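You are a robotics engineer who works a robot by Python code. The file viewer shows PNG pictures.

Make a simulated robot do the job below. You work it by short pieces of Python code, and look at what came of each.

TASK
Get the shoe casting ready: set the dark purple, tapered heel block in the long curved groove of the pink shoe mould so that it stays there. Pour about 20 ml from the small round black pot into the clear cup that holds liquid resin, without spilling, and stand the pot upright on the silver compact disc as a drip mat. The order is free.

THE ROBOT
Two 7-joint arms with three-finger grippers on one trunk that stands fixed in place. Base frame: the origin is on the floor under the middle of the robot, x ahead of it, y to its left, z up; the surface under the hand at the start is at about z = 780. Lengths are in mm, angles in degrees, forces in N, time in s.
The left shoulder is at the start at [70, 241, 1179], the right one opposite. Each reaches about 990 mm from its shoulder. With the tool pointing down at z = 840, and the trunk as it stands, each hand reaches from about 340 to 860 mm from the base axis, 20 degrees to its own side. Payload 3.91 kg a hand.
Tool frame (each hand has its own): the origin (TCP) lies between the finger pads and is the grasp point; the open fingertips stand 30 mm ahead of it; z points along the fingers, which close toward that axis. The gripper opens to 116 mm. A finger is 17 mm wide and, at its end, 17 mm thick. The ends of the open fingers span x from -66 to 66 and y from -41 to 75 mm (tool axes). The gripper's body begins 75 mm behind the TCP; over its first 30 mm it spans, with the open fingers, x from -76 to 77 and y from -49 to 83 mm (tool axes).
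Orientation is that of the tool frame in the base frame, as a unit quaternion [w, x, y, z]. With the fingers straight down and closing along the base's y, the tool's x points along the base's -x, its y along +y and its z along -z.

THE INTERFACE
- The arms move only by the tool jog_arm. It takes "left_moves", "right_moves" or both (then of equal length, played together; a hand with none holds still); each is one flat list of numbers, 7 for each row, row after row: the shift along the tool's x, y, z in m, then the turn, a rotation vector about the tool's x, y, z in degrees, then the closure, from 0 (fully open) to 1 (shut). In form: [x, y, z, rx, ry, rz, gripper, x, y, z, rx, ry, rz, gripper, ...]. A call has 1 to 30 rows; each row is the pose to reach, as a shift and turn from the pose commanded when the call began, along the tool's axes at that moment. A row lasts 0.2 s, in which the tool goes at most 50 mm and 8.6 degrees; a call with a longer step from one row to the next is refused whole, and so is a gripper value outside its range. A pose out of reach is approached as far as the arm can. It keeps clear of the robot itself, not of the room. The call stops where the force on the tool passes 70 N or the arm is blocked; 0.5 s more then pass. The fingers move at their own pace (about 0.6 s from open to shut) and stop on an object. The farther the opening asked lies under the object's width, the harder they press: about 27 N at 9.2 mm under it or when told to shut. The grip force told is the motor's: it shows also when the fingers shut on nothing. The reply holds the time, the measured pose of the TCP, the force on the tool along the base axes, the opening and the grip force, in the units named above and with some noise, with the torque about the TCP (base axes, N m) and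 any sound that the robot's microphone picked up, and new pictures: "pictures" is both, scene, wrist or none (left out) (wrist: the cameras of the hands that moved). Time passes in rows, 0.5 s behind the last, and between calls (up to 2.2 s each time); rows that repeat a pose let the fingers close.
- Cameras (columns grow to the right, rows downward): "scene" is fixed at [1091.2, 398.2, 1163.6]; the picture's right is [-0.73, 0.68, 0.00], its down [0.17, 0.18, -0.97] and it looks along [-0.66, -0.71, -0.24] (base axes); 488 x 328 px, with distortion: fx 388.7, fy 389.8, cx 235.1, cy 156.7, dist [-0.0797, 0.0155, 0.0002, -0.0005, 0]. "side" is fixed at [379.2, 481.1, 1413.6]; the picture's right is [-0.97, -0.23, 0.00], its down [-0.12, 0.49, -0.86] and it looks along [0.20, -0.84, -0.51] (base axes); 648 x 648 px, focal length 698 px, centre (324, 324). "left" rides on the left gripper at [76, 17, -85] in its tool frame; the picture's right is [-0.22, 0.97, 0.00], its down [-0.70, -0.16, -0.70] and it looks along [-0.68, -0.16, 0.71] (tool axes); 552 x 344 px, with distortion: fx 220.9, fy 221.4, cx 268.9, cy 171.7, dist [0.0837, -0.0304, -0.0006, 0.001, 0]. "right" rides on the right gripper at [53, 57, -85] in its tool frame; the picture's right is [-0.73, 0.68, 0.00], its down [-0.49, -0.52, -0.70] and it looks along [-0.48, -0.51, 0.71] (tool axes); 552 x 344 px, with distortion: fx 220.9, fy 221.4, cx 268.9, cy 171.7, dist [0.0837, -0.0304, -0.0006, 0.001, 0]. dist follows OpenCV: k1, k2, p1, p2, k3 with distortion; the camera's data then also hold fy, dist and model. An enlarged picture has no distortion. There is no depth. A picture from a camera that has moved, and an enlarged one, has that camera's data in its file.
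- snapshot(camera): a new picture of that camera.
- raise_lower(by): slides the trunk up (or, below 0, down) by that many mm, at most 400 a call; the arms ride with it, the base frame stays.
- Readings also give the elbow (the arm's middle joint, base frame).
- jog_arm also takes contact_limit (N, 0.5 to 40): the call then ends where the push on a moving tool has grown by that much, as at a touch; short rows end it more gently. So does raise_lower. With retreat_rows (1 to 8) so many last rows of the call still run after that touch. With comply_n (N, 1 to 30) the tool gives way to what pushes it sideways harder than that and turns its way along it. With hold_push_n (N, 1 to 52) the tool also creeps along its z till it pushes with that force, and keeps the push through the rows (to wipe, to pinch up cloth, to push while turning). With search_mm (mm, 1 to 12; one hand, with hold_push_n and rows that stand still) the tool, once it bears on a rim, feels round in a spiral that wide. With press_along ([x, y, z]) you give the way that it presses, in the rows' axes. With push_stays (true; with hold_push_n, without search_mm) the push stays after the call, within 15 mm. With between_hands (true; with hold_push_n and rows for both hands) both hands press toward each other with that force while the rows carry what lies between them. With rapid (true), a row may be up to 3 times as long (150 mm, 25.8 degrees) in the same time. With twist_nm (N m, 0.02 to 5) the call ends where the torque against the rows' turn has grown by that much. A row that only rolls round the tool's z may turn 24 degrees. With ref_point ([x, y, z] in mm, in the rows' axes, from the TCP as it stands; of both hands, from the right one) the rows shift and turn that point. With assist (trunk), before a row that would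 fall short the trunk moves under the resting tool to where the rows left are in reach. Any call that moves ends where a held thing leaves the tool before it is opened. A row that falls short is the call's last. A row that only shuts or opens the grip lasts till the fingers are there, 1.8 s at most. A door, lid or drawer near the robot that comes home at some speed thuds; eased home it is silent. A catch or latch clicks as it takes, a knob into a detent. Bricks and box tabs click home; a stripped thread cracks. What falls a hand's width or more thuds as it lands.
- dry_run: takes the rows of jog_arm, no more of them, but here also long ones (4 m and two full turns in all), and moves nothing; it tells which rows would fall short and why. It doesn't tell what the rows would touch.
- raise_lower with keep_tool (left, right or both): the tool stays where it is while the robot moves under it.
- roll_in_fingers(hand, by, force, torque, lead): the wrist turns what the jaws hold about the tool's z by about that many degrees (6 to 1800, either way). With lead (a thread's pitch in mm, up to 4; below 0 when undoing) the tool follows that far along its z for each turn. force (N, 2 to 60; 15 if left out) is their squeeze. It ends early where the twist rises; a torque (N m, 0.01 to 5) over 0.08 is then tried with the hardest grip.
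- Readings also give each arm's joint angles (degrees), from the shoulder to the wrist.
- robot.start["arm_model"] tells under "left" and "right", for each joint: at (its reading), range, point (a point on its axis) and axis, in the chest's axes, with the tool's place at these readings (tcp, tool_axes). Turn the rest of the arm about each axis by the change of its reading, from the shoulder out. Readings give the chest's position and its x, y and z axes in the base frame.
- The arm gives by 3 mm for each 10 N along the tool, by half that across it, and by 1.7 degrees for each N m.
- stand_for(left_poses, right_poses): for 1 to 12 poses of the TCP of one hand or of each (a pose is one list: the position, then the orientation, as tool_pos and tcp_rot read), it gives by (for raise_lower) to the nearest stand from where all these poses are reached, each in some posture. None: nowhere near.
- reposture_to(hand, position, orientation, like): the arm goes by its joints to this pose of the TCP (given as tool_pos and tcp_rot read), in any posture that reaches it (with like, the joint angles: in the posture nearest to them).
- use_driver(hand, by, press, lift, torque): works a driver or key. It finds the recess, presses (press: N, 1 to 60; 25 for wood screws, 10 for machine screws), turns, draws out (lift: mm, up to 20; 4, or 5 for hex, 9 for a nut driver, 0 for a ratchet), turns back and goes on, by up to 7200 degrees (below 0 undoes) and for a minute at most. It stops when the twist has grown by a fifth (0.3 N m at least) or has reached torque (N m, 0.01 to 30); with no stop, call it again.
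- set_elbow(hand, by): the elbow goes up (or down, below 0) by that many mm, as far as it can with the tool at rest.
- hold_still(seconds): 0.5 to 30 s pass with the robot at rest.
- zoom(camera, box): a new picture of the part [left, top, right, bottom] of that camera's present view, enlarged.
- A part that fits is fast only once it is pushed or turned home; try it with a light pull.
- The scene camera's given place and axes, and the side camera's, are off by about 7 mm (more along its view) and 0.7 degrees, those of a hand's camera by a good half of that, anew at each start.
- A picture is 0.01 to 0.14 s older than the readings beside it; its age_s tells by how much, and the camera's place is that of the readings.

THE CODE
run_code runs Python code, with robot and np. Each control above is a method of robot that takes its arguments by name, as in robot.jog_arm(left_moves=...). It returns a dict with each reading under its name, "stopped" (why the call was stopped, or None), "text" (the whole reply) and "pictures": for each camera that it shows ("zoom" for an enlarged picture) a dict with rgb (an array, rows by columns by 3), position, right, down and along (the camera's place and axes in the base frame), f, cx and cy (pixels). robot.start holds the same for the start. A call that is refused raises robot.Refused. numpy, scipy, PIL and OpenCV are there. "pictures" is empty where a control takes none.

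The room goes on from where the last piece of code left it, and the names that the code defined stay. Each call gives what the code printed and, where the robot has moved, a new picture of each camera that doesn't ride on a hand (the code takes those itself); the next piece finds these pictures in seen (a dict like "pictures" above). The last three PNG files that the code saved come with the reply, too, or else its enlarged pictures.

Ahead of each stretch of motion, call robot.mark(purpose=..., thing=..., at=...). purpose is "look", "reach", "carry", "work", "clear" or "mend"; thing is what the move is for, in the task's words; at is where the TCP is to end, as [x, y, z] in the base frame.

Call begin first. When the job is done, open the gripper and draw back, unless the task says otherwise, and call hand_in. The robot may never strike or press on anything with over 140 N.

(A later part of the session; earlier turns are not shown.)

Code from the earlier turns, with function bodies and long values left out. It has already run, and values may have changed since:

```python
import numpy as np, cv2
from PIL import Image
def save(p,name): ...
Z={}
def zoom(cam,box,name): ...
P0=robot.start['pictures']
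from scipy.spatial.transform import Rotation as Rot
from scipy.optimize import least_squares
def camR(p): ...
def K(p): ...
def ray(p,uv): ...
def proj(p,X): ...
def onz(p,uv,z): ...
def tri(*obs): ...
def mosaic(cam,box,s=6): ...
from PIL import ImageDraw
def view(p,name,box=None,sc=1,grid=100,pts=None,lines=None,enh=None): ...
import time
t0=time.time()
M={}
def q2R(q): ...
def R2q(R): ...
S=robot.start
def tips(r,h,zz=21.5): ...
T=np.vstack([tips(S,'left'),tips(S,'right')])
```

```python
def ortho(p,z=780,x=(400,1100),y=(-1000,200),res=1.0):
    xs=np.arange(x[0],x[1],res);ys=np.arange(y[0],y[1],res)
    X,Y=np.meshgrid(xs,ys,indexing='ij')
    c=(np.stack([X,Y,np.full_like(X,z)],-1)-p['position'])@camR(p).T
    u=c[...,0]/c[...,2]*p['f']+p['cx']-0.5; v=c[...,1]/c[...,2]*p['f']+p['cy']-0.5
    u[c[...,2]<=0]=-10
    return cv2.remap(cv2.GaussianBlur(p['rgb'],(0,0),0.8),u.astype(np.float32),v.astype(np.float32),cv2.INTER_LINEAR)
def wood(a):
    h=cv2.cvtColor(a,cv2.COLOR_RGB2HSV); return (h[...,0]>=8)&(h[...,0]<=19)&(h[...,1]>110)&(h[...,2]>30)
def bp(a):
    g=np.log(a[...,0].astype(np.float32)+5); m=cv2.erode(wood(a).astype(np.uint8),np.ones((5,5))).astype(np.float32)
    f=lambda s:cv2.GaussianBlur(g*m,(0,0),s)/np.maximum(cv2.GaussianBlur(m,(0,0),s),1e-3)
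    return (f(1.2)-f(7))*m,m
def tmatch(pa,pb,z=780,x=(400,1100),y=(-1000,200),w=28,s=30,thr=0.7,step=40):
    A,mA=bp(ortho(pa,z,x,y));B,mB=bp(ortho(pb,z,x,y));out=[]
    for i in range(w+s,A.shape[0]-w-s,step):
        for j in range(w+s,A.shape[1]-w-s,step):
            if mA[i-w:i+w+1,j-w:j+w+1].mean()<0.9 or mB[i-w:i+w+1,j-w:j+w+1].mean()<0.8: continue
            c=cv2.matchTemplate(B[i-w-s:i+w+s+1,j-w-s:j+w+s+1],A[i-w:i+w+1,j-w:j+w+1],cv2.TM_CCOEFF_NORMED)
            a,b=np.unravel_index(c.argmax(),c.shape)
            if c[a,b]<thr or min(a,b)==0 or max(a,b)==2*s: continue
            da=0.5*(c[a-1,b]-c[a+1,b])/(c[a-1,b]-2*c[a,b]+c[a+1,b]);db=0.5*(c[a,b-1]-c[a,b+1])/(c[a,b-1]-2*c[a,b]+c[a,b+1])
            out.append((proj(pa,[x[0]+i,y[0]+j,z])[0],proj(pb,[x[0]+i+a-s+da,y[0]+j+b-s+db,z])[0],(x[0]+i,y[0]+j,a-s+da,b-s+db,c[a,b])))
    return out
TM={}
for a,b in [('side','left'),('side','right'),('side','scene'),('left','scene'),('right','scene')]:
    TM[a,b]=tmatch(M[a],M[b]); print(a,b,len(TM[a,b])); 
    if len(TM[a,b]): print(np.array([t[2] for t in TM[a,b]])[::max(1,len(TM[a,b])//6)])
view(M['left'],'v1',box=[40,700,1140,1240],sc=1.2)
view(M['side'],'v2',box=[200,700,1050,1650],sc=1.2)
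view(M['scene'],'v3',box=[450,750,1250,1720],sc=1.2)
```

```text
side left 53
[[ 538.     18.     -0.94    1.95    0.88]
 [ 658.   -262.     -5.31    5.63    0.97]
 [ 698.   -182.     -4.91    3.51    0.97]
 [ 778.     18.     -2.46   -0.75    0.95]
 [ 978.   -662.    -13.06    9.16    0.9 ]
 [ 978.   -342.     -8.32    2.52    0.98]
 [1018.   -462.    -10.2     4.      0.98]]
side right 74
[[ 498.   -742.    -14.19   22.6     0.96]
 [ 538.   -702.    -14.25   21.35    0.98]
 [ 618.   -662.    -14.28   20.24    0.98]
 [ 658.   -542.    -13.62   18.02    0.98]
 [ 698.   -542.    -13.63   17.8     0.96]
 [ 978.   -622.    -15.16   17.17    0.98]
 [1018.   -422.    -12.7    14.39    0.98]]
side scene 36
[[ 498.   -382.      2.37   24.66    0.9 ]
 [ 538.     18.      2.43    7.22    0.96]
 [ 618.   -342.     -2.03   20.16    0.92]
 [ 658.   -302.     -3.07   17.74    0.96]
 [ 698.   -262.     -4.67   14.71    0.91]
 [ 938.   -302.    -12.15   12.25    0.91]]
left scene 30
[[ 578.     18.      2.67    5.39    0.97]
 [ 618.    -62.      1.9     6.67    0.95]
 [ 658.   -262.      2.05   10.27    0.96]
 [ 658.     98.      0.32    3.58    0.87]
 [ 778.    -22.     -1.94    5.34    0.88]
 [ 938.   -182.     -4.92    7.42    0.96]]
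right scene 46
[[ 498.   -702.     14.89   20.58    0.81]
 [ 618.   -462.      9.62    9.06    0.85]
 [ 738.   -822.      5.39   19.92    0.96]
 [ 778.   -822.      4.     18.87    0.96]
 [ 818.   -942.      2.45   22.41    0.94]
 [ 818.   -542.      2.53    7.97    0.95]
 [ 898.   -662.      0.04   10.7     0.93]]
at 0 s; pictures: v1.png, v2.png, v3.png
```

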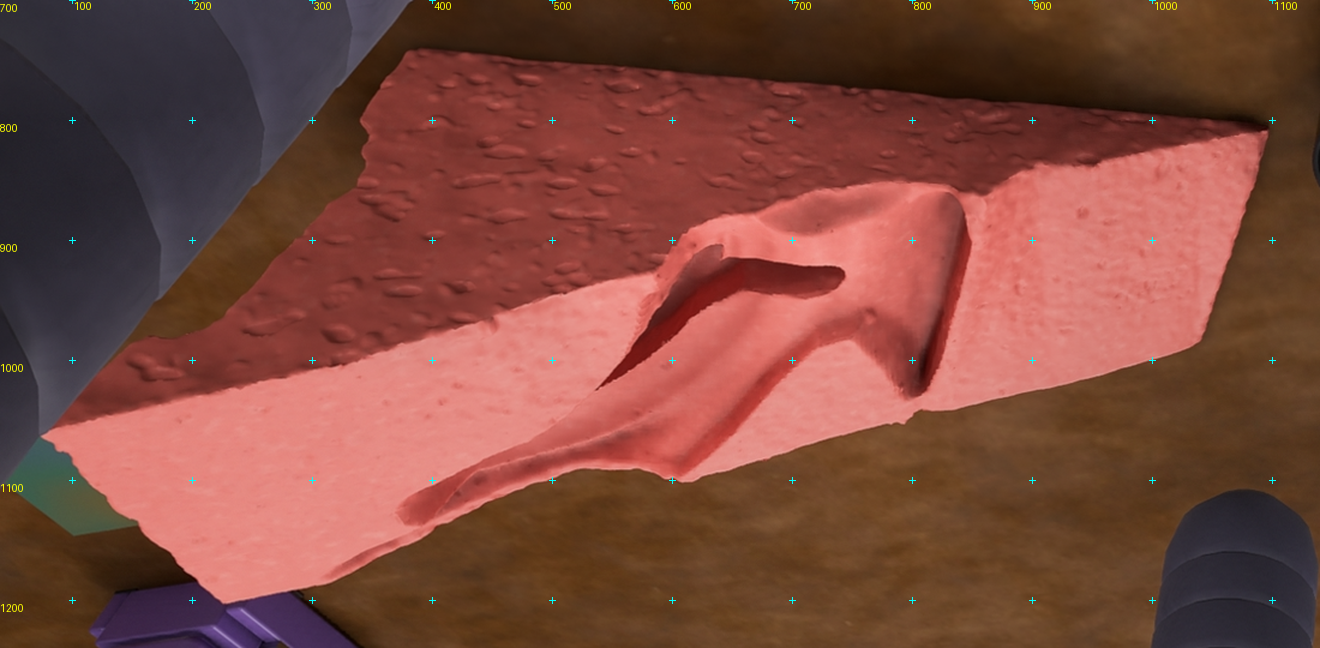

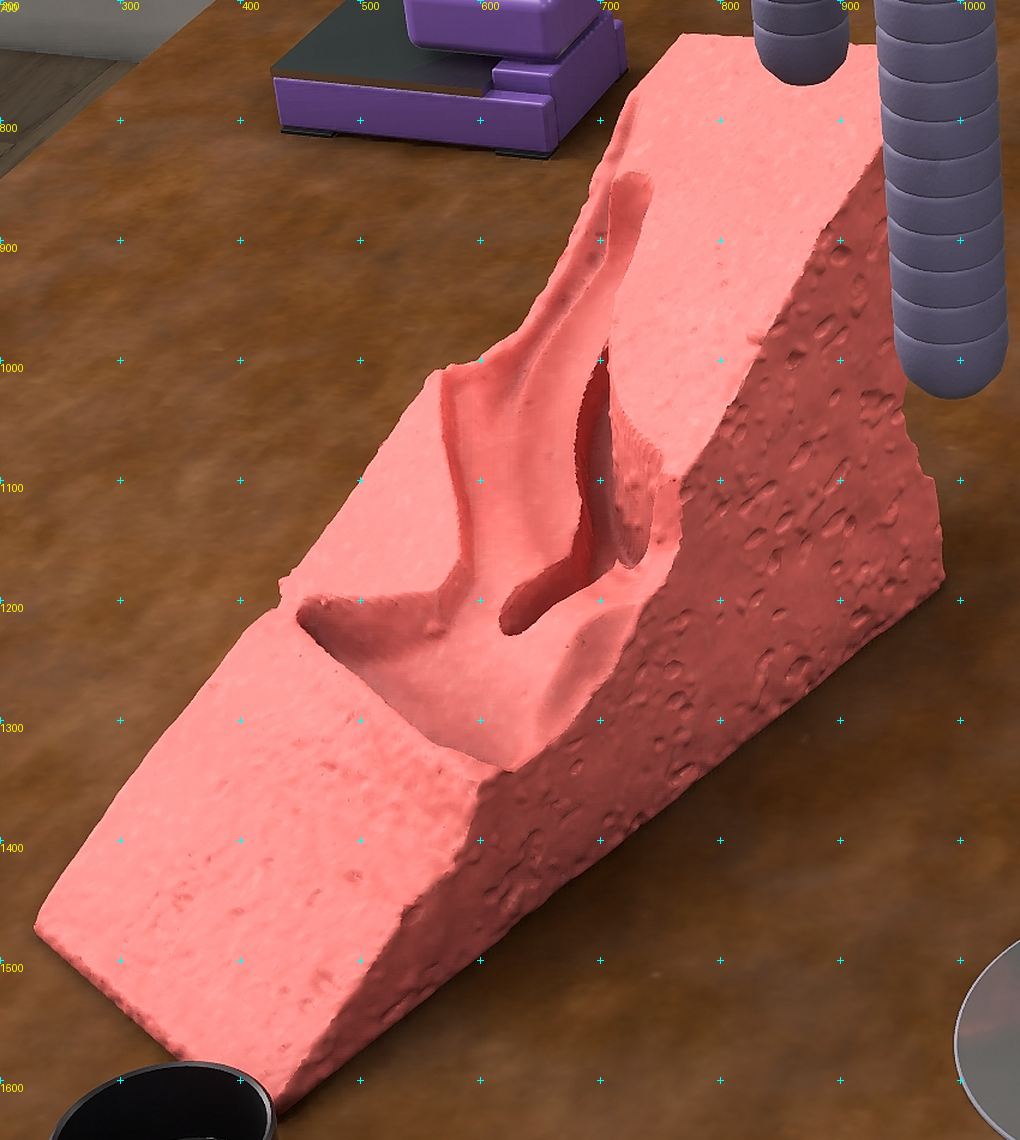

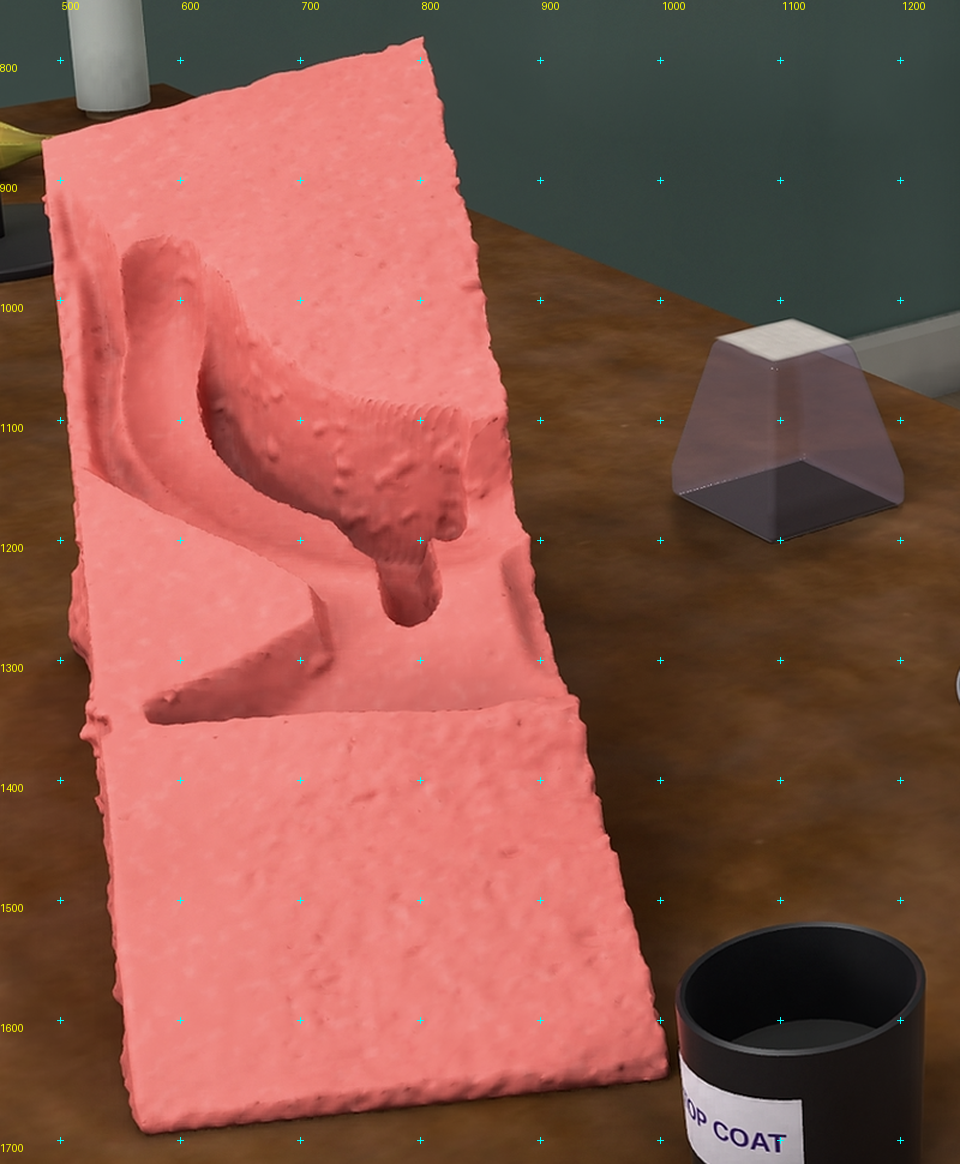

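```python
cams=['side','scene','left','right']
def adj(p,v):
    q=dict(p); R=camR(p)@Rot.from_rotvec(np.radians(v[3:6])).as_matrix().T
    q['position']=np.array(p['position'])+v[:3]; q['right'],q['down'],q['along']=R; return q
def onzv(p,uv,z):
    uv=np.atleast_2d(uv); d=np.c_[(uv[:,0]-p['cx'])/p['f'],(uv[:,1]-p['cy'])/p['f'],np.ones(len(uv))]@camR(p)
    return p['position']+d*((z-p['position'][2])/d[:,2])[:,None]
tipobs=[('side',0,(993,985)),('side',1,(868,731)),('side',2,(1404,782)),('side',3,(1319,420)),
('scene',0,(2205,283)),('scene',1,(1779,284)),('scene',2,(2016,285)),('scene',3,(1143,391)),('scene',4,(891,387))]
L=lambda u,v:(40+u/1.2,700+v/1.2); Sd=lambda u,v:(200+u/1.2,700+v/1.2); Sc=lambda u,v:(450+u/1.2,750+v/1.2); Rg=lambda u,v:(u/.9,v/.9)
pobs={'top_far':{'left':L(223,603),'side':Sd(681,34),'scene':Sc(43,141),'right':Rg(715,438)},
'top_near':{'left':L(41,436),'scene':Sc(422,38)},
'low_near':{'left':L(1268,131),'scene':Sc(668,1070)},
'bump1':{'left':L(869,316),'side':Sd(434,628),'scene':Sc(322,661)},
'bump2':{'side':Sd(325,601),'scene':Sc(168,697)},
'wire':{'left':(938/.7,339/.7),'side':(304*2,1022*2),'scene':(823*2,837*2)},
}
def res(v):
    C={c:adj(M[c],v[6*i:6*i+6]) for i,c in enumerate(cams)}; z=780+v[24]; r=[]
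    for (a,b),ms in TM.items():
        if not ms: continue
        A=onzv(C[a],np.array([m[0] for m in ms]),z);B=onzv(C[b],np.array([m[1] for m in ms]),z)
        r.append(((A-B)[:,:2]/(1.5 if b=='scene' else 0.8)).ravel())
    for c,i,uv in tipobs:
        o,d=ray(C[c],uv); e=T[i]-o; r.append((e-d*(e@d))/0.6)
    for k,ob in pobs.items():
        X,_=tri(*[(C[c],uv) for c,uv in ob.items()])
        for c,uv in ob.items():
            o,d=ray(C[c],uv); e=X-o; r.append((e-d*(e@d))/0.8)
    for i,c in enumerate(cams):
        s=1 if i<2 else 0.6; r.append(v[6*i:6*i+3]/(5*s)); r.append(v[6*i+3:6*i+6]/(0.5*s))
    r.append([v[24]/5]); return np.concatenate(r)
sol=least_squares(res,np.zeros(25),loss='soft_l1'); v=sol.x
print(v[:24].reshape(4,6),v[24],np.median(abs(sol.fun)))
print(np.sqrt(np.diag(np.linalg.inv(sol.jac.T@sol.jac))))
ADJ={c:v[6*i:6*i+6] for i,c in enumerate(cams)}; ZT=780+v[24]
C={c:adj(M[c],ADJ[c]) for c in cams}
for c,i,uv in tipobs: print(c,i,proj(C[c],T[i])[0]-uv)
for k,ob in pobs.items(): print(k,tri(*[(C[c],uv) for c,uv in ob.items()]))
print(proj(C['left'],T[:3]),proj(C['right'],T[3:])*.9)
```

```text
[[-2.91 -5.1  -4.22  0.39 -0.08 -0.21]
 [ 0.69  5.05  1.21 -0.17  0.37  0.2 ]
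 [-1.67  1.67  0.59  0.02  0.32  0.31]
 [ 4.93 -3.07 -6.31 -0.07 -0.02  0.03]] 0.5522840121568737 0.09005806046978648
[0.84 1.25 0.88 0.04 0.04 0.08 1.78 0.92 0.55 0.03 0.04 0.09 0.67 0.73
 0.83 0.06 0.08 0.09 0.73 0.95 0.8  0.07 0.08 0.09 0.8 ]
side 0 [1.14 0.83]
side 1 [0.83 1.6 ]
side 2 [-0.4   0.31]
side 3 [-0.71 -1.83]
scene 0 [-0.02  2.76]
scene 1 [0.05 0.57]
scene 2 [0.01 0.18]
scene 3 [-0.48 -0.94]
scene 4 [-0.02 -0.85]
top_far (array([ 785.29, -491.13,  946.45]), [0.2, 0.6, 0.1, 0.4])
top_near (array([ 677.92, -441.78,  972.91]), [0.3, 0.3])
low_near (array([ 785.12, -130.56,  783.24]), [0.3, 0.3])
bump1 (array([ 795.88, -285.59,  840.26]), [0.4, 0.5, 0.1])
bump2 (array([ 835.52, -292.76,  839.69]), [0.1, 0.1])
wire (array([658.86,   4.34, 781.29]), [0.6, 1.2, 0.8])
[[1921.88  647.76]
 [1073.19 1171.44]
 [ 592.64  236.22]] [[774.98  90.46]
 [539.44 545.87]
 [125.38 294.27]]
at 0 s; pictures: none, as the robot has not moved
```

```python
def zc(name): return adj(Z[name],ADJ['side' if name.startswith('s_') else 'scene'])
sh=zc('s_heel')
# top corners
for nm,a,b in [('x+y+',(258,225),Sc(773,361)),('x-y+',(388,240),Sc(851,341)),('x-y-',(412,166),Sc(793,319)),('x+y-',(287,152),Sc(718,339))]:
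    print(nm,tri((sh,a),(C['scene'],b)))
for nm,a,b in [('x+y+',(208,444),Sc(771,542)),('x-y+',(414,469),Sc(902,503)),('x-y-',(453,339),Sc(803,460)),('x+y-',(258,317),Sc(679,494))]:
    print('base',nm,tri((sh,a),(C['scene'],b)),onz(sh,a,ZT+1))
print('disc',tri((zc('s_cup'),(336,180)),(C['scene'],(1405,1314))))
print([onz(zc('s_cup'),u,ZT+1.2) for u in [(176,187),(497,187),(336,80),(336,294)]])
zoom('scene',[135,261,216,315],'c_pot2');zoom('scene',[246,210,327,264],'c_cup2');zoom('side',[245,464,353,572],'s_cup2')
view(zc('c_pot2'),'v1',sc=2.5,grid=50);view(zc('c_cup2'),'v2',sc=2.5,grid=50);view(zc('s_cup2'),'v3',sc=1.6,grid=50)
```

```text
x+y+ (array([ 566.72, -410.75,  843.24]), [0.3, 0.3])
x-y+ (array([ 532.44, -411.31,  843.06]), [0.3, 0.3])
x-y- (array([ 532.96, -448.53,  843.06]), [0.0, 0.0])
x+y- (array([ 566.7 , -447.55,  843.12]), [0.3, 0.3])
base x+y+ (array([ 577.61, -399.48,  780.12]), [0.5, 0.5]) [ 576.93 -396.7   781.55]
base x-y+ (array([ 521.57, -397.67,  781.29]), [0.1, 0.1]) [ 521.55 -397.51  781.55]
base x-y- (array([ 522.33, -461.51,  780.72]), [0.2, 0.2]) [ 522.23 -460.64  781.55]
base x+y- (array([ 577.48, -461.49,  780.64]), [0.3, 0.3]) [ 577.03 -459.6   781.55]
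disc (array([ 553.59, -222.2 ,  781.86]), [0.1, 0.1])
[array([ 610.98, -205.51,  781.75]), array([ 494.19, -231.99,  781.75]), array([ 567.7 , -279.95,  781.75]), array([ 539.35, -163.81,  781.75])]
c_pot2 {'position': array([1091.2,  398.2, 1163.6]), 'right': array([-0.73,  0.68,  0.  ]), 'down': array([ 0.17,  0.18, -0.97]), 'along': array([-0.66, -0.71, -0.24]), 'f': 2271.4, 'cx': 597.6, 'cy': -611.5, 'age_s': 0.042} (327, 488, 3)
c_cup2 {'position': array([1091.2,  398.2, 1163.6]), 'right': array([-0.73,  0.68,  0.  ]), 'down': array([ 0.17,  0.18, -0.97]), 'along': array([-0.66, -0.71, -0.24]), 'f': 2314.1, 'cx': -65.1, 'cy': -316.7, 'age_s': 0.042} (327, 488, 3)
s_cup2 {'position': array([ 379.2,  481.1, 1413.6]), 'right': array([-0.97, -0.23,  0.  ]), 'down': array([-0.12,  0.49, -0.86]), 'along': array([ 0.2 , -0.84, -0.51]), 'f': 4186.2, 'cx': 474.0, 'cy': -840.0, 'age_s': 0.038} (648, 648, 3)
at 0 s; pictures: v1.png, v2.png, v3.png
```

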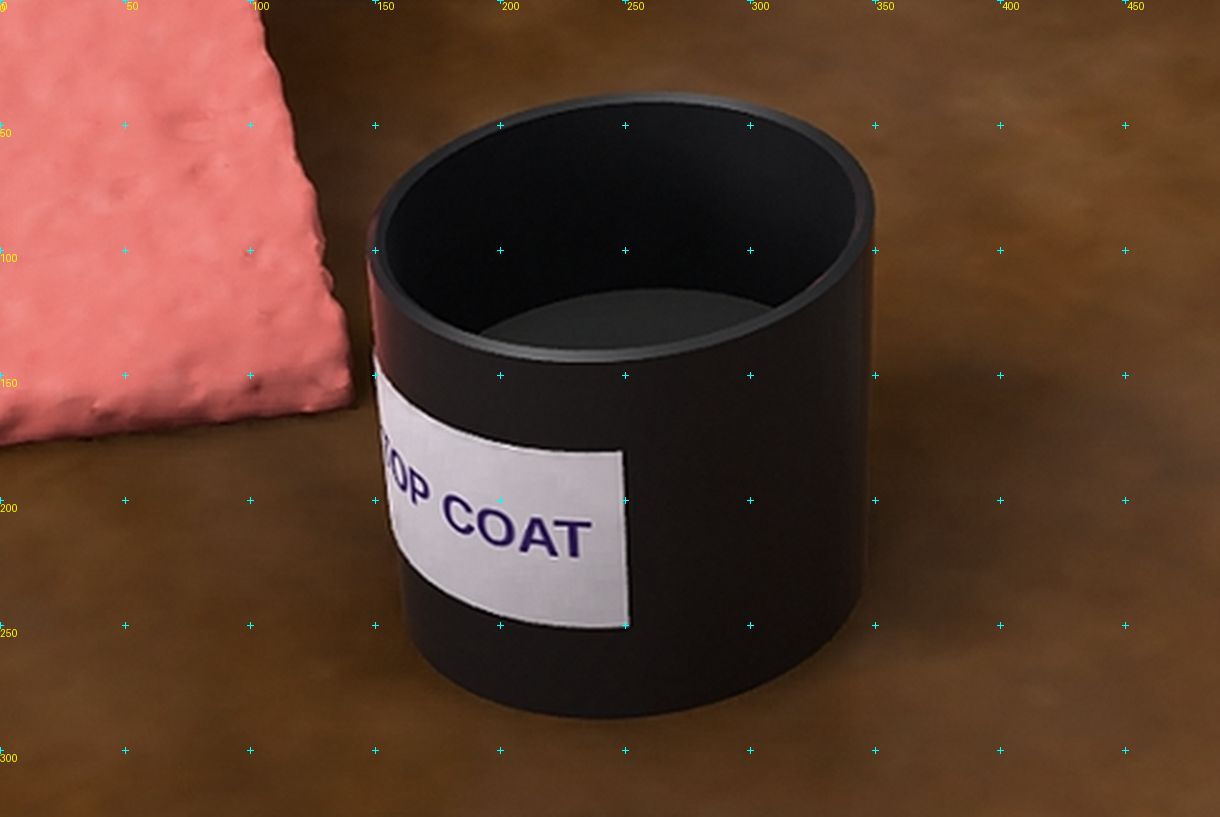

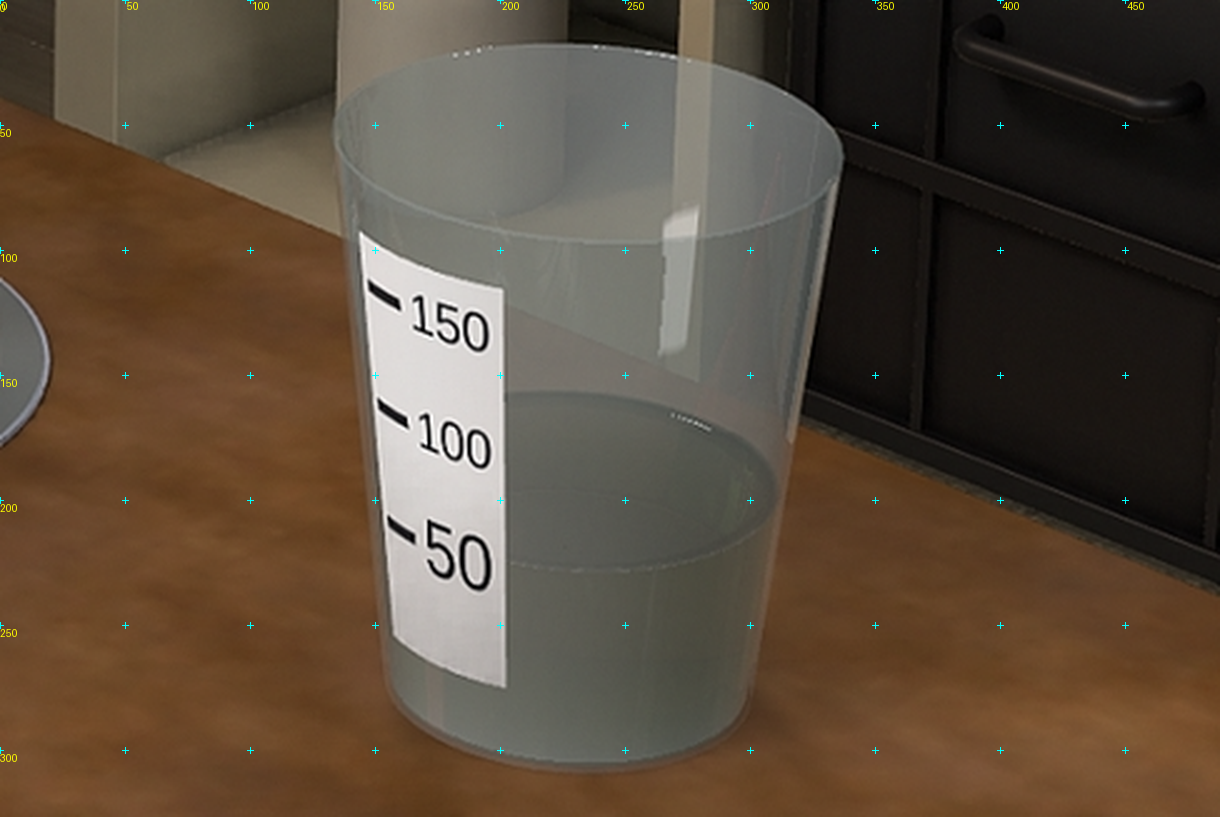

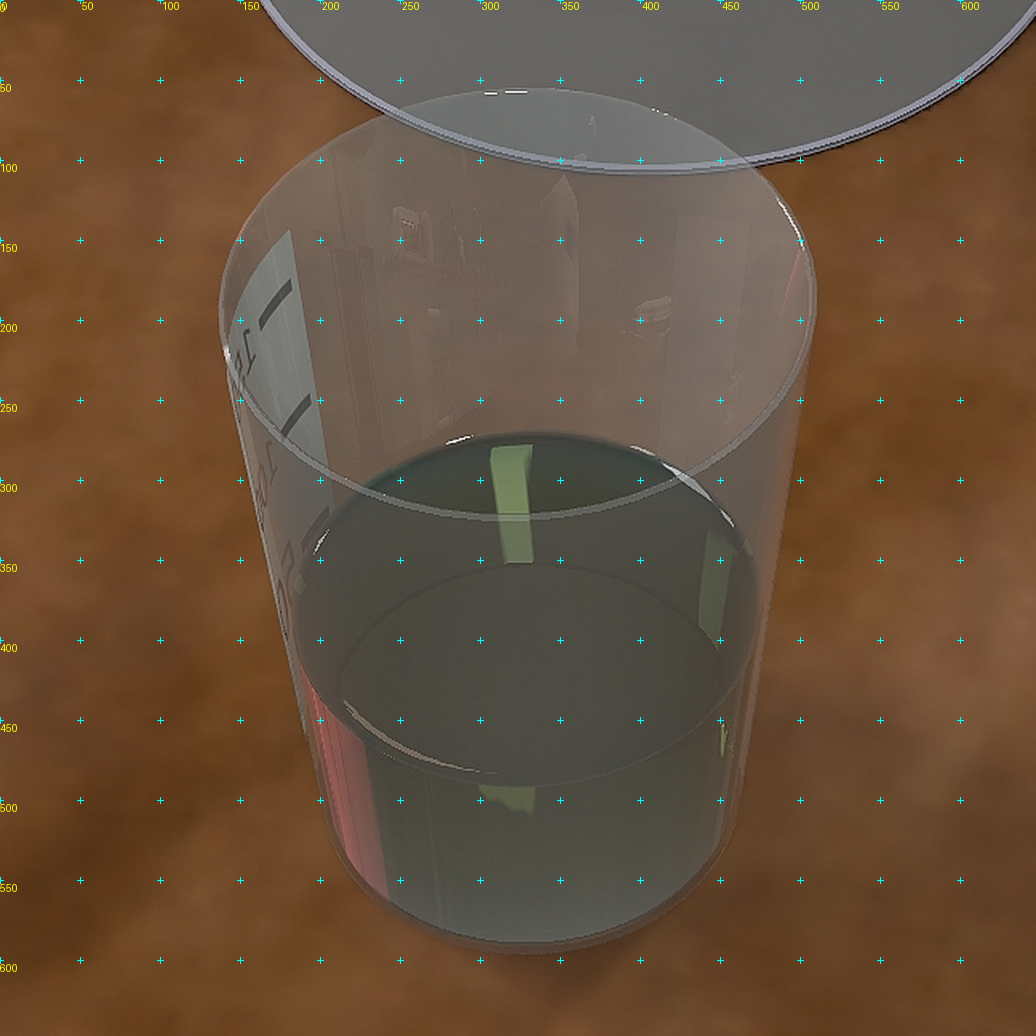

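```python
def circ(c,r,n=90):
    a=np.linspace(0,2*np.pi,n); return np.array(c)+np.c_[r*np.cos(a),r*np.sin(a),0*a]
def fitc(obs,x0,fix={}):
    idx=[i for i in range(4) if i not in fix]
    def full(v):
        w=np.array(x0,float); w[idx]=v
        for k,val in fix.items(): w[k]=val
        return w
    def f(v):
        w=full(v); return np.concatenate([np.linalg.norm(onzv(p,np.array(uv,float),w[2])[:,:2]-w[:2],axis=1)-w[3] for p,uv in obs])
    s=least_squares(f,np.array(x0,float)[idx]); return full(s.x),round(float(np.std(s.fun)),2)
A=np.array
cp,cc,sc_,sp=zc('c_pot2'),zc('c_cup2'),zc('s_cup2'),zc('s_pot')
potO,e=fitc([(cp,A([(368,245),(655,92),(875,205),(590,362)])/2.5),(sp,[(144,245),(325,124),(427,190),(245,313)]),(C['left'],A([(793,583),(884,583),(838,619)])/.7)],[778,-85,825,28]);print('pot outer',potO,e)
potI,e=fitc([(cp,A([(386,243),(655,101),(856,208),(590,349)])/2.5),(sp,[(155,243),(325,131),(416,192),(245,305)])],[778,-85,825,28]);print('pot inner',potI,e)
potB,e=fitc([(cp,A([(600,719),(480,696),(760,687),(850,613)])/2.5),(sp,[(290,467),(225,453),(400,431)])],[778,-85,781,28],fix={0:potO[0],1:potO[1]});print('pot base',potB,e)
potL,e=fitc([(cp,A([(482,331),(560,300),(660,288),(770,304)])/2.5),(sp,[(192,290),(240,243),(330,218),(400,235)])],[778,-85,805,26],fix={0:potI[0],1:potI[1]});print('pot level',potL,e)
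print(fitc([(cp,A([(482,331),(560,300),(660,288),(770,304)])/2.5),(sp,[(192,290),(240,243),(330,218),(400,235)])],[778,-85,805,26],fix={0:potI[0],1:potI[1],3:potI[3]}))
cupO,e=fitc([(cc,A([(333,130),(565,43),(844,158),(620,244)])/2.5),(sc_,A([(219,310),(530,87),(817,295),(515,521)])/1.6),(C['left'],A([(648,135),(820,152),(742,238)])/.7)],[530,-64,860,35]);print('cup rim',cupO,e)
cupL,e=fitc([(cc,A([(560,391),(779,492),(610,570),(700,557)])/2.5),(sc_,A([(530,430),(759,600),(525,787),(293,615)])/1.6)],[530,-64,810,28]);print('cup level',cupL,e)
cupB,e=fitc([(cc,A([(590,763),(700,744),(450,741)])/2.5),(sc_,A([(530,563),(525,943),(400,905),(660,901)])/1.6)],[530,-64,783,25]);print('cup floor',cupB,e)
view(sp,'v1',sc=1.6,grid=0,lines=[proj(sp,circ(w[:3],w[3])) for w in (potO,potB,potL)],enh=lambda a:(255*(a/255.)**0.5).astype(np.uint8))
view(C['left'],'v2',box=[1100,700,1300,900],sc=5,grid=0,pts=proj(C['left'],circ(potL[:3],potL[3],12)),enh=lambda a:(255*(a/255.)**0.5).astype(np.uint8))
```

```text
pot outer [778.66 -80.1  825.22  27.84] 0.31
pot inner [778.95 -79.8  825.62  25.75] 0.1
pot base [778.66 -80.1  780.51  25.93] 0.23
pot level [778.95 -79.8  802.38  24.48] 0.16
(array([778.95, -79.8 , 801.36,  25.75]), 0.4)
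cup rim [529.21 -60.45 860.53  33.94] 0.11
cup level [529.4  -60.29 811.49  27.2 ] 0.2
cup floor [530.21 -63.53 783.72  28.71] 0.69
at 0 s; pictures: v1.png, v2.png
```

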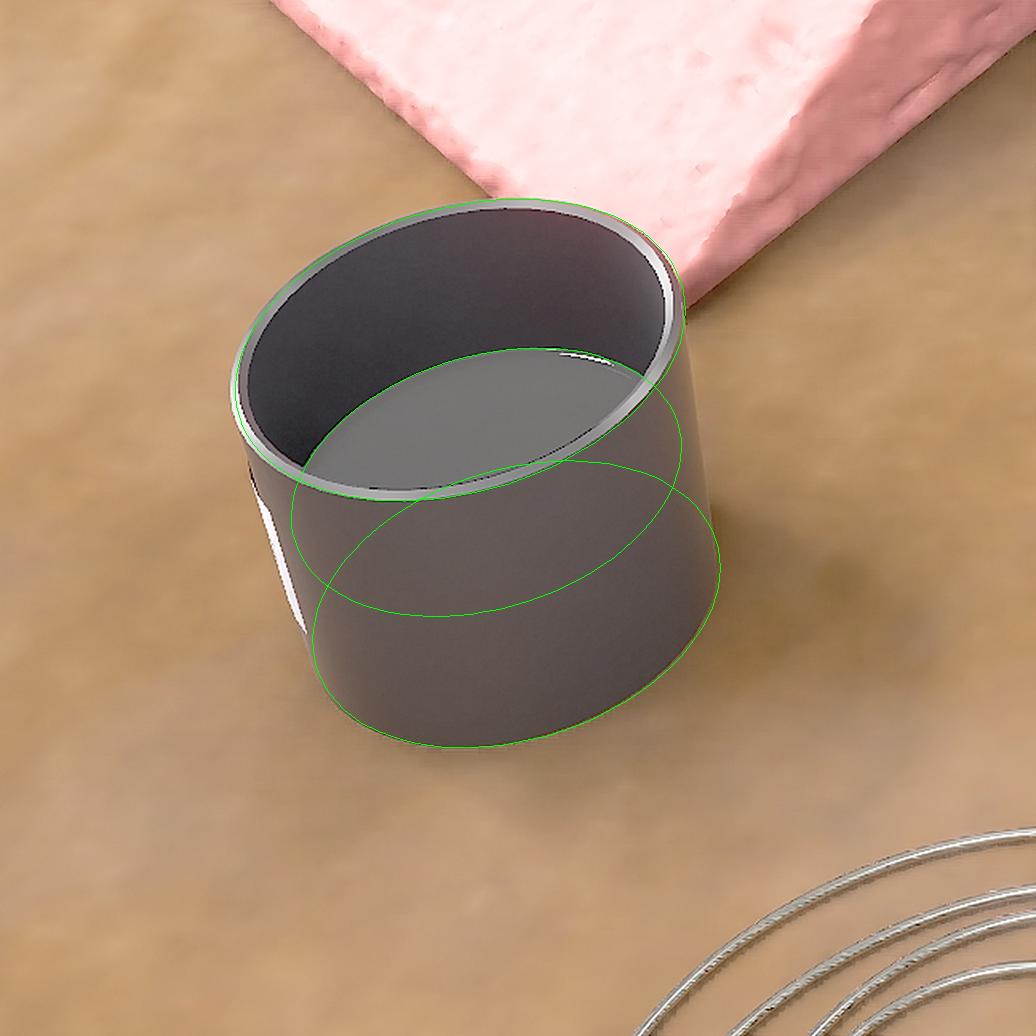

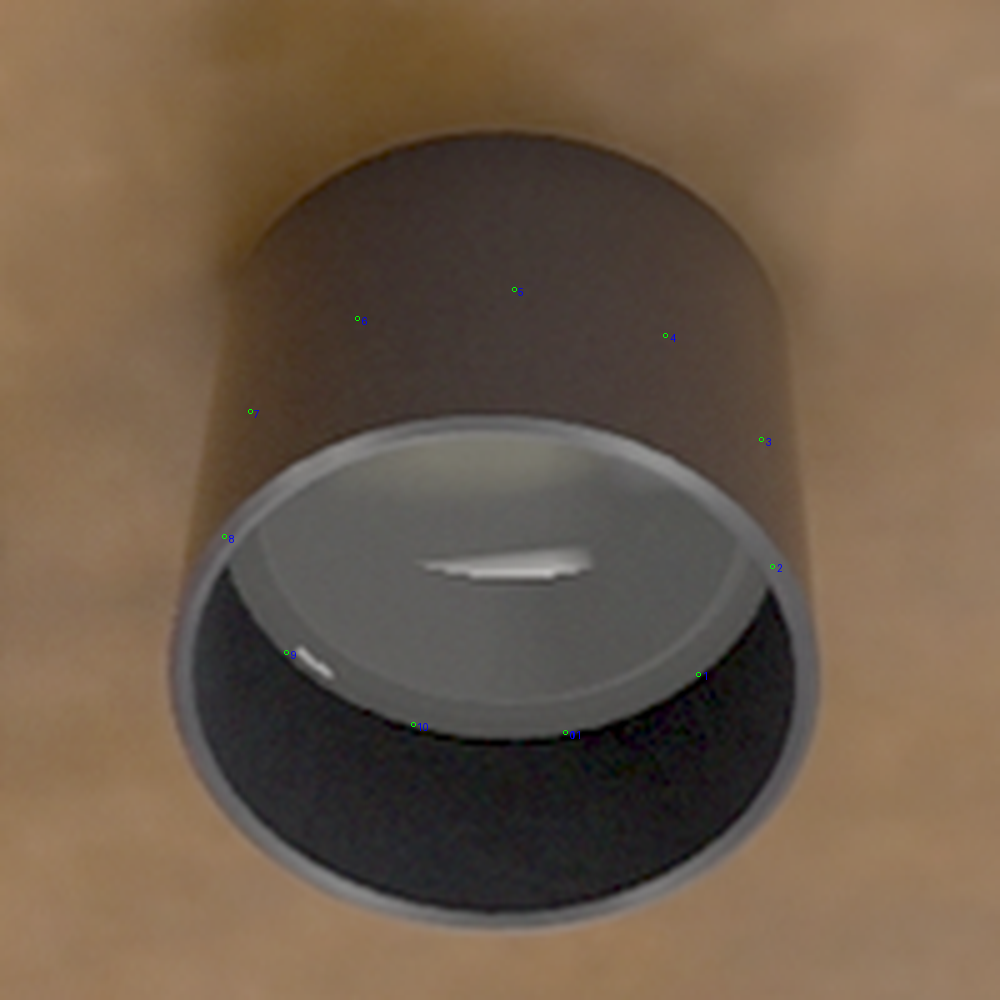

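```python
def rectify(pa,pb,cen,half=110,res=0.25):
    cen=A(cen,float); b=pb['position']-pa['position']; ex=b/np.linalg.norm(b)
    out=[]
    n=np.cross(ex,cen-pa['position']); n/=np.linalg.norm(n)
    ez=np.cross(n,ex); D=(cen-pa['position'])@ez
    for p in (pa,pb):
        d=cen-p['position']; dist=np.linalg.norm(d); a0=np.arctan2(d@ex,d@ez)
        g=np.arange(-half,half,res); al=a0+g/dist; ph=g/D
        AL,PH=np.meshgrid(al,ph)
        dirs=np.sin(AL)[...,None]*ex+np.cos(AL)[...,None]*(np.cos(PH)[...,None]*ez-np.sin(PH)[...,None]*n)
        c=dirs@camR(p).T
        u=c[...,0]/c[...,2]*p['f']+p['cx']-0.5; v=c[...,1]/c[...,2]*p['f']+p['cy']-0.5
        out.append(dict(rgb=cv2.remap(p['rgb'],u.astype(np.float32),v.astype(np.float32),cv2.INTER_CUBIC),dirs=dirs,o=p['position']))
    return out
def enh(a,s=12,k=10):
    g=np.log(a[...,1].astype(np.float32)+a[...,2]+10); h=cv2.GaussianBlur(g,(0,0),0.8)-cv2.GaussianBlur(g,(0,0),s)
    o=128+110*np.tanh(h*k*2)*0.7+(g-np.median(g))*70
    return np.repeat(np.clip(o,0,255).astype(np.uint8)[...,None],3,2)
M['side6']=mosaic('side',[100,250,240,420],s=6); C['side6']=adj(M['side6'],ADJ['side'])
ra,rb=rectify(C['side6'],C['left'],[785,-300,850],half=90)
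both=dict(rgb=np.hstack([enh(ra['rgb']),enh(rb['rgb'])]))
view(both,'v1',grid=60)
view(dict(rgb=np.hstack([ra['rgb'],rb['rgb']])),'v2',grid=60)
rc,rd=rectify(C['scene'],C['side6'],[785,-300,850],half=90)
view(dict(rgb=np.hstack([enh(rc['rgb']),enh(rd['rgb'])])),'v3',grid=60)
```

```text
at 0 s; pictures: v1.png, v2.png, v3.png
```

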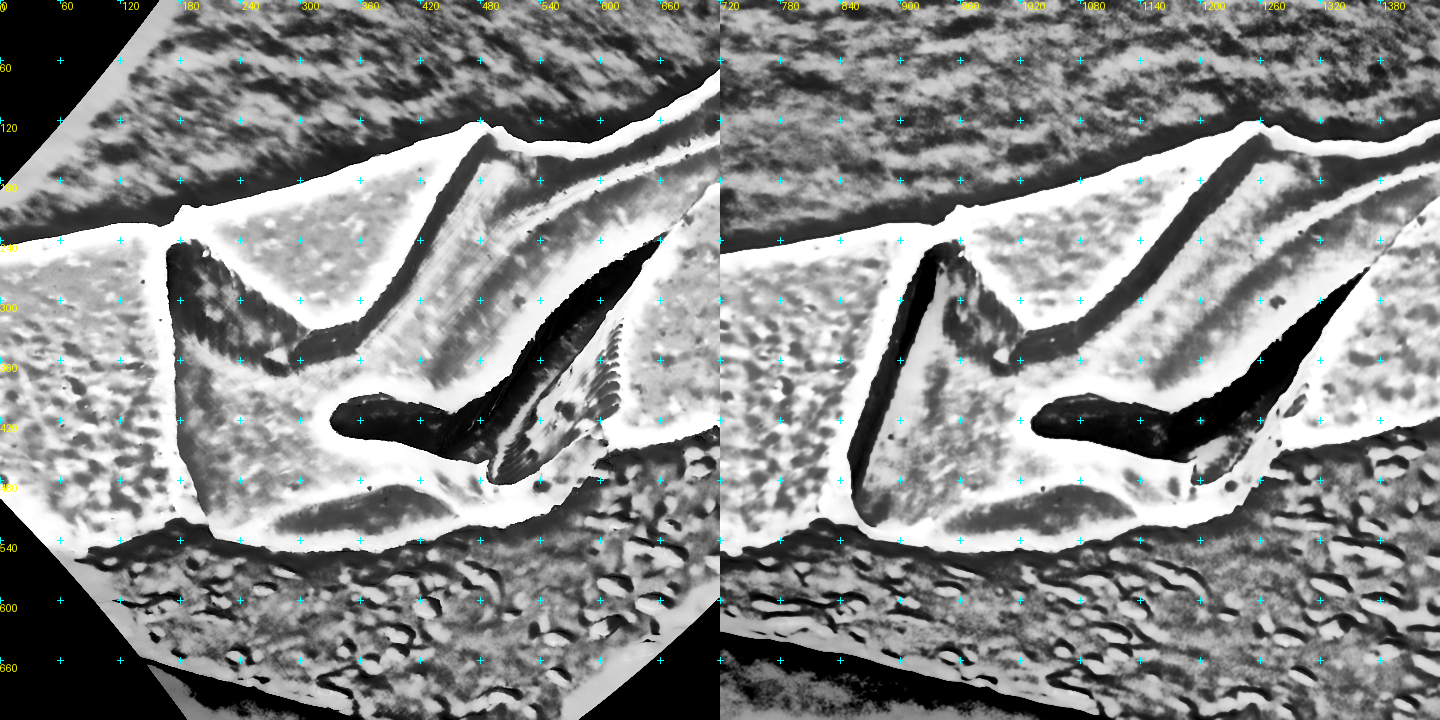

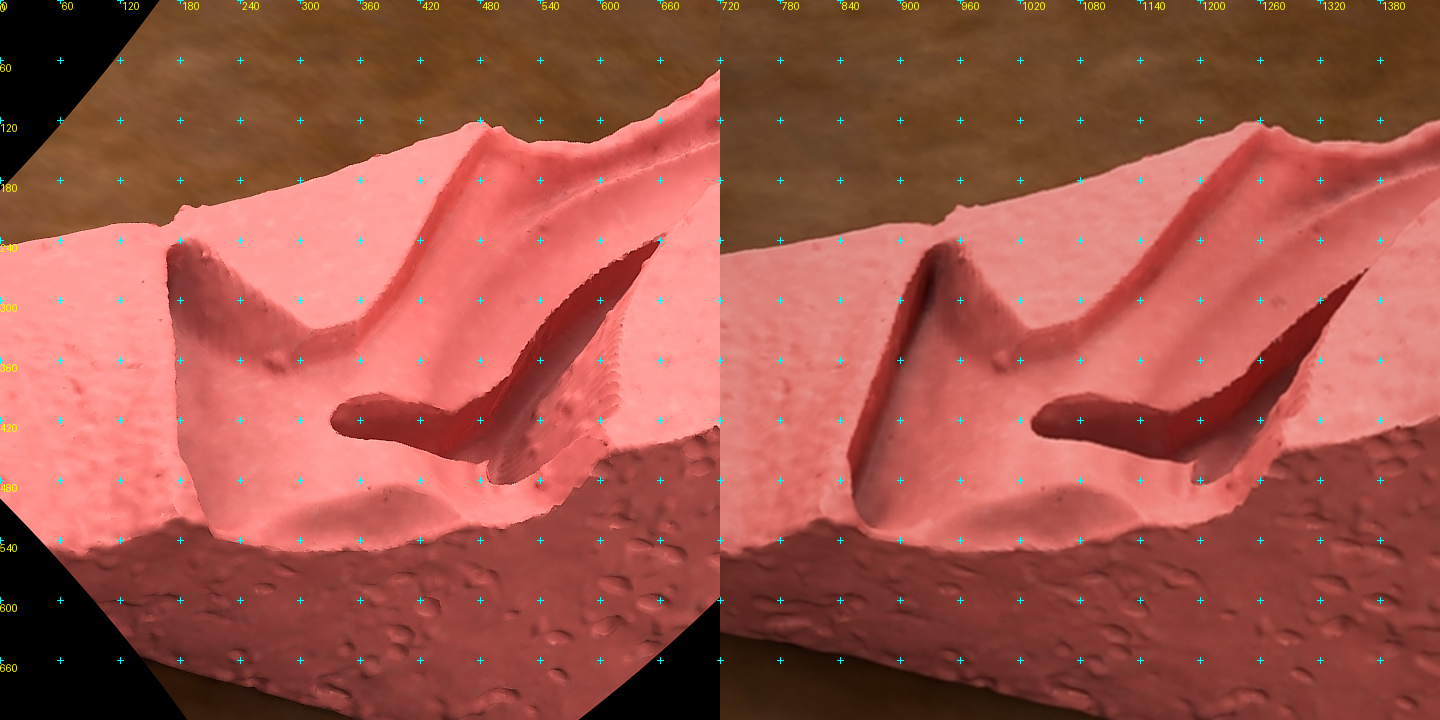

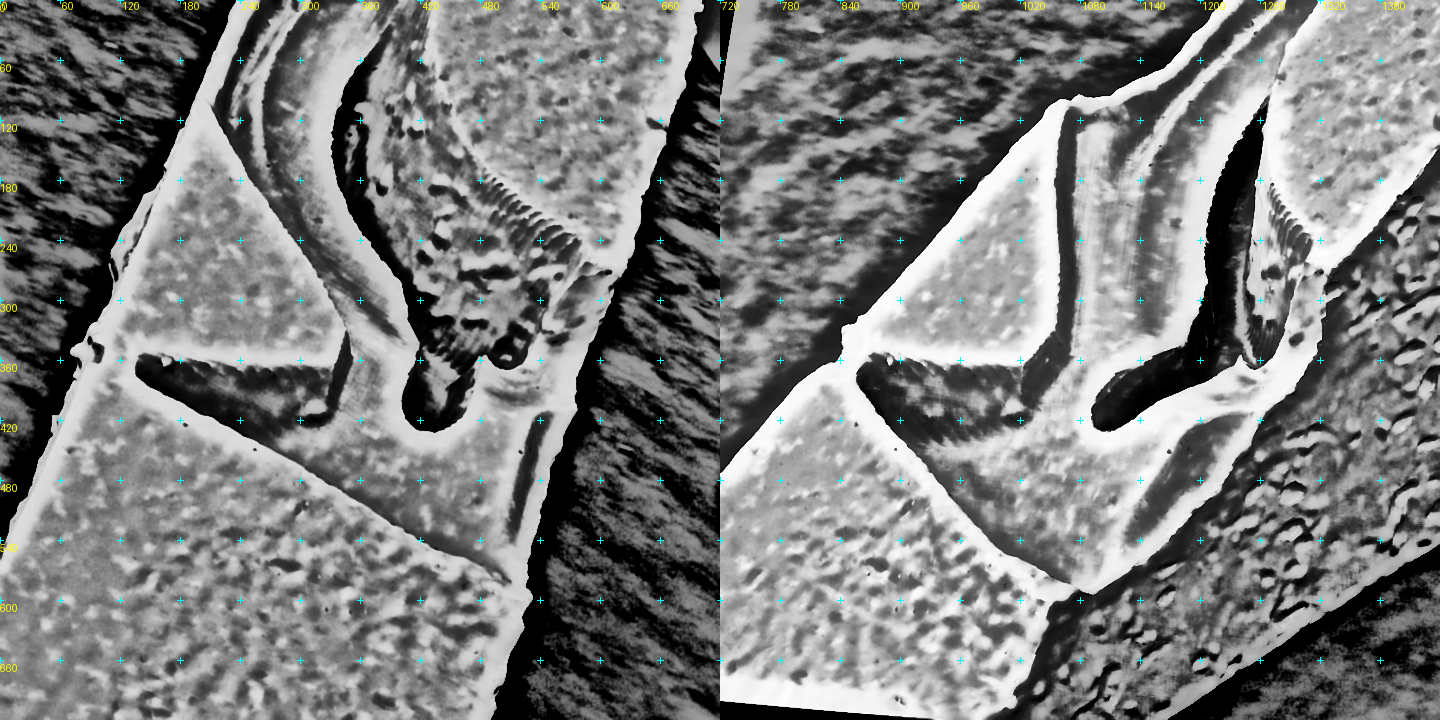

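```python
def trr(ra,rb,xa,xb,y):
    da=ra['dirs'][y,xa];db=rb['dirs'][y,xb-720]
    t=np.linalg.lstsq(np.c_[da,-db],rb['o']-ra['o'],rcond=None)[0]; return ra['o']+da*t[0]
# mould frame: origin low_near, u uphill, w across (toward +x)
O=A([785.1,-130.6,0]); U=A([677.9-785.1,-441.8+130.6,0]);U/=np.linalg.norm(U); W=A([-U[1],U[0],0]); print(U,W)
toM=lambda X:A([(X-O)@U,(X-O)@W,X[...,2]]).T
frM=lambda m:O+np.multiply.outer(A(m)[...,0],U)+np.multiply.outer(A(m)[...,1],W)+np.multiply.outer(A(m)[...,2],A([0,0,1.]))
for nm,a in {'slot end':(331,1032,420),'bump':(276,1001,357),'spot':(370,1042,488),'spot2':(519,1276,301),'bump3':(541,1230,486),'far corner':(481,1253,123),'slot corner':(487,1193,462),'slotknee':(447,1170,412),'tri tip':(312,1030,329),'tri tip2':(360,1078,319),'near edge top':(610,1286,448),'near low':(214,870,538),'near low2':(180,822,519),'lip':(178,848,455),'lip2':(176,864,400),'lip3':(172,885,330),'lip4':(167,915,270),'slotedge':(540,1278,330),'slotedge2':(605,1352,275),'d1':(270,940,527),'d2':(455,1142,513),'wallfoot':(372,1102,330),'wallfoot2':(432,1178,240)}.items(): print(nm,toM(trr(ra,rb,*a)))
print()
for nm,a in {'slot end':(432,1107,431),'lip':(185,878,412),'lip2':(280,926,460),'lip3':(380,970,516),'lip4':(470,1030,563),'lipspot':(254,895,449),'tri tip':(338,1022,368),'tri2':(346,1057,322),'tri3':(280,1056,220),'slotL':(403,1098,400),'slotR':(466,1160,400),'knee':(418,1185,345),'se':(365,1206,240),'se2':(334,1220,180),'se3':(335,1258,110),'uw':(580,1312,238),'uw2':(490,1275,180),'d':(535,1210,415),'d2':(512,1130,520)}.items(): print(nm,toM(trr(rc,rd,*a)))
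print('groove top',toM(tri((C['side'],Sd(632,172)),(C['scene'],Sc(162,238)))[0]))
```

```text
[-0.33 -0.95  0.  ] [ 0.95 -0.33  0.  ]
slot end [147.6   36.68 844.89]
bump [143.11  62.18 840.04]
spot [146.49   9.66 850.32]
spot2 [212.89  74.84 860.42]
bump3 [188.39   7.69 865.27]
far corner [208.35 115.39 881.07]
slot corner [184.84  23.04 854.46]
slotknee [182.73  42.38 849.81]
tri tip [147.38  62.28 851.36]
tri tip2 [157.92  61.45 857.85]
near edge top [193.74   3.05 885.22]
near low [109.75  -0.14 831.39]
near low2 [ 96.64  -0.65 836.03]
lip [103.12  22.92 835.76]
lip2 [106.95  41.24 838.08]
lip3 [112.89  66.02 840.55]
lip4 [123.76  94.56 837.29]
slotedge [207.9   58.03 866.92]
slotedge2 [225.46  66.72 879.11]
d1 [126.42   5.68 833.76]
d2 [171.45   7.22 851.05]
wallfoot [166.51  64.74 852.08]
wallfoot2 [185.44  84.97 866.86]

slot end [147.62  32.52 845.09]
lip [123.96  91.32 834.79]
lip2 [117.42  66.04 835.66]
lip3 [107.61  39.53 836.72]
lip4 [104.65  15.62 835.93]
lipspot [113.51  73.06 837.49]
tri tip [145.37  60.39 851.89]
tri2 [159.16  62.24 858.42]
tri3 [181.32  86.52 868.45]
slotL [153.53  41.72 847.27]
slotR [160.24  26.66 851.06]
knee [183.4   41.2  850.47]
se [211.89  62.71 860.82]
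se2 [229.33  75.62 866.8 ]
se3 [248.71  81.92 878.68]
uw [198.49  12.96 888.85]
uw2 [211.81  39.06 889.45]
d [160.15   9.31 854.6 ]
d2 [130.34   7.33 839.03]
groove top [277.22  87.3  928.71]
at 0 s; pictures: none, as the robot has not moved
```

```python
def feat(p,cen,s1=0.35,s2=1.6):
    k=p['f']/((A(cen)-p['position'])@p['along'])
    a=p['rgb'].astype(np.float32); g=np.log(a[...,1]+a[...,2]+10)
    h=cv2.GaussianBlur(g,(0,0),max(0.5,s1*k))-cv2.GaussianBlur(g,(0,0),s2*k)
    return h/np.sqrt(cv2.GaussianBlur(h*h,(0,0),1.5*k)+1e-6)
def samp(p,F,X):
    c=(X-p['position'])@camR(p).T
    return cv2.remap(F,(c[...,0]/c[...,2]*p['f']+p['cx']-0.5).astype(np.float32),(c[...,1]/c[...,2]*p['f']+p['cy']-0.5).astype(np.float32),cv2.INTER_LINEAR)
def sweep(views,pairs,ur=(90,270),wr=(-10,125),zr=(810,930),res=0.5,sig=3.0,slopes=None,dz=0.6):
    Fs=[feat(p,[785,-300,850]) for p in views]
    uu,ww=np.meshgrid(np.arange(*ur,res),np.arange(*wr,res),indexing='ij')
    best=np.full(uu.shape,-9.);bz=np.zeros(uu.shape)
    B=frM(np.stack([uu,ww,0*uu],-1)); G=lambda a:cv2.GaussianBlur(a,(0,0),sig/res)
    for su,sw in slopes:
        off=su*(uu-uu.mean())+sw*(ww-ww.mean())
        top=783+0.58*uu+8; 
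        for z0 in np.arange((np.maximum(zr[0],top-65)-off).min(),(top-off).max(),dz):
            X=B.copy();X[...,2]=z0+off
            I=[samp(p,F,X) for p,F in zip(views,Fs)]; V=[G(i*i)+1e-3 for i in I]
            s=sum(G(I[a]*I[b])/np.sqrt(V[a]*V[b]) for a,b in pairs)/len(pairs)
            m=(s>best)&(X[...,2]>np.maximum(zr[0],top-65))&(X[...,2]<top); best[m]=s[m];bz[m]=X[...,2][m]
    return uu,ww,bz,best
t0=time.time()
uu,ww,bz,bs=sweep([C['side6'],C['left'],C['scene']],[(0,1),(0,2),(1,2)],slopes=[(0,0),(0.3,0),(0.6,0),(0.3,-0.3),(0.6,-0.3),(0,-0.3)])
print(time.time()-t0)
def showH(uu,ww,bz,bs,name,thr=0.35,lo=815,hi=915):
    im=cv2.applyColorMap(np.clip((bz-lo)/(hi-lo)*255,0,255).astype(np.uint8),cv2.COLORMAP_TURBO)[...,::-1].copy(); im[bs<thr]=60
    im=Image.fromarray(im[::-1,::-1].copy()).resize((im.shape[1]*3,im.shape[0]*3),Image.NEAREST);d=ImageDraw.Draw(im)
    n,m=bz.shape
    for i in range(0,n,20):
        d.text((0,(n-i)*3-5),'u%d'%uu[i,0],fill=(255,255,255))
        for j in range(0,m,20):
            if bs[i,j]>thr: d.text(((m-j)*3-9,(n-i)*3-5),'%d'%round(bz[i,j]),fill=(0,0,0))
    for j in range(0,m,20): d.text(((m-j)*3-9,0),'w%d'%ww[0,j],fill=(255,255,255))
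    im.save(name+'.png')
showH(uu,ww,bz,bs,'h1')
```

```text
24.38279938697815
at 0 s; pictures: h1.png
```

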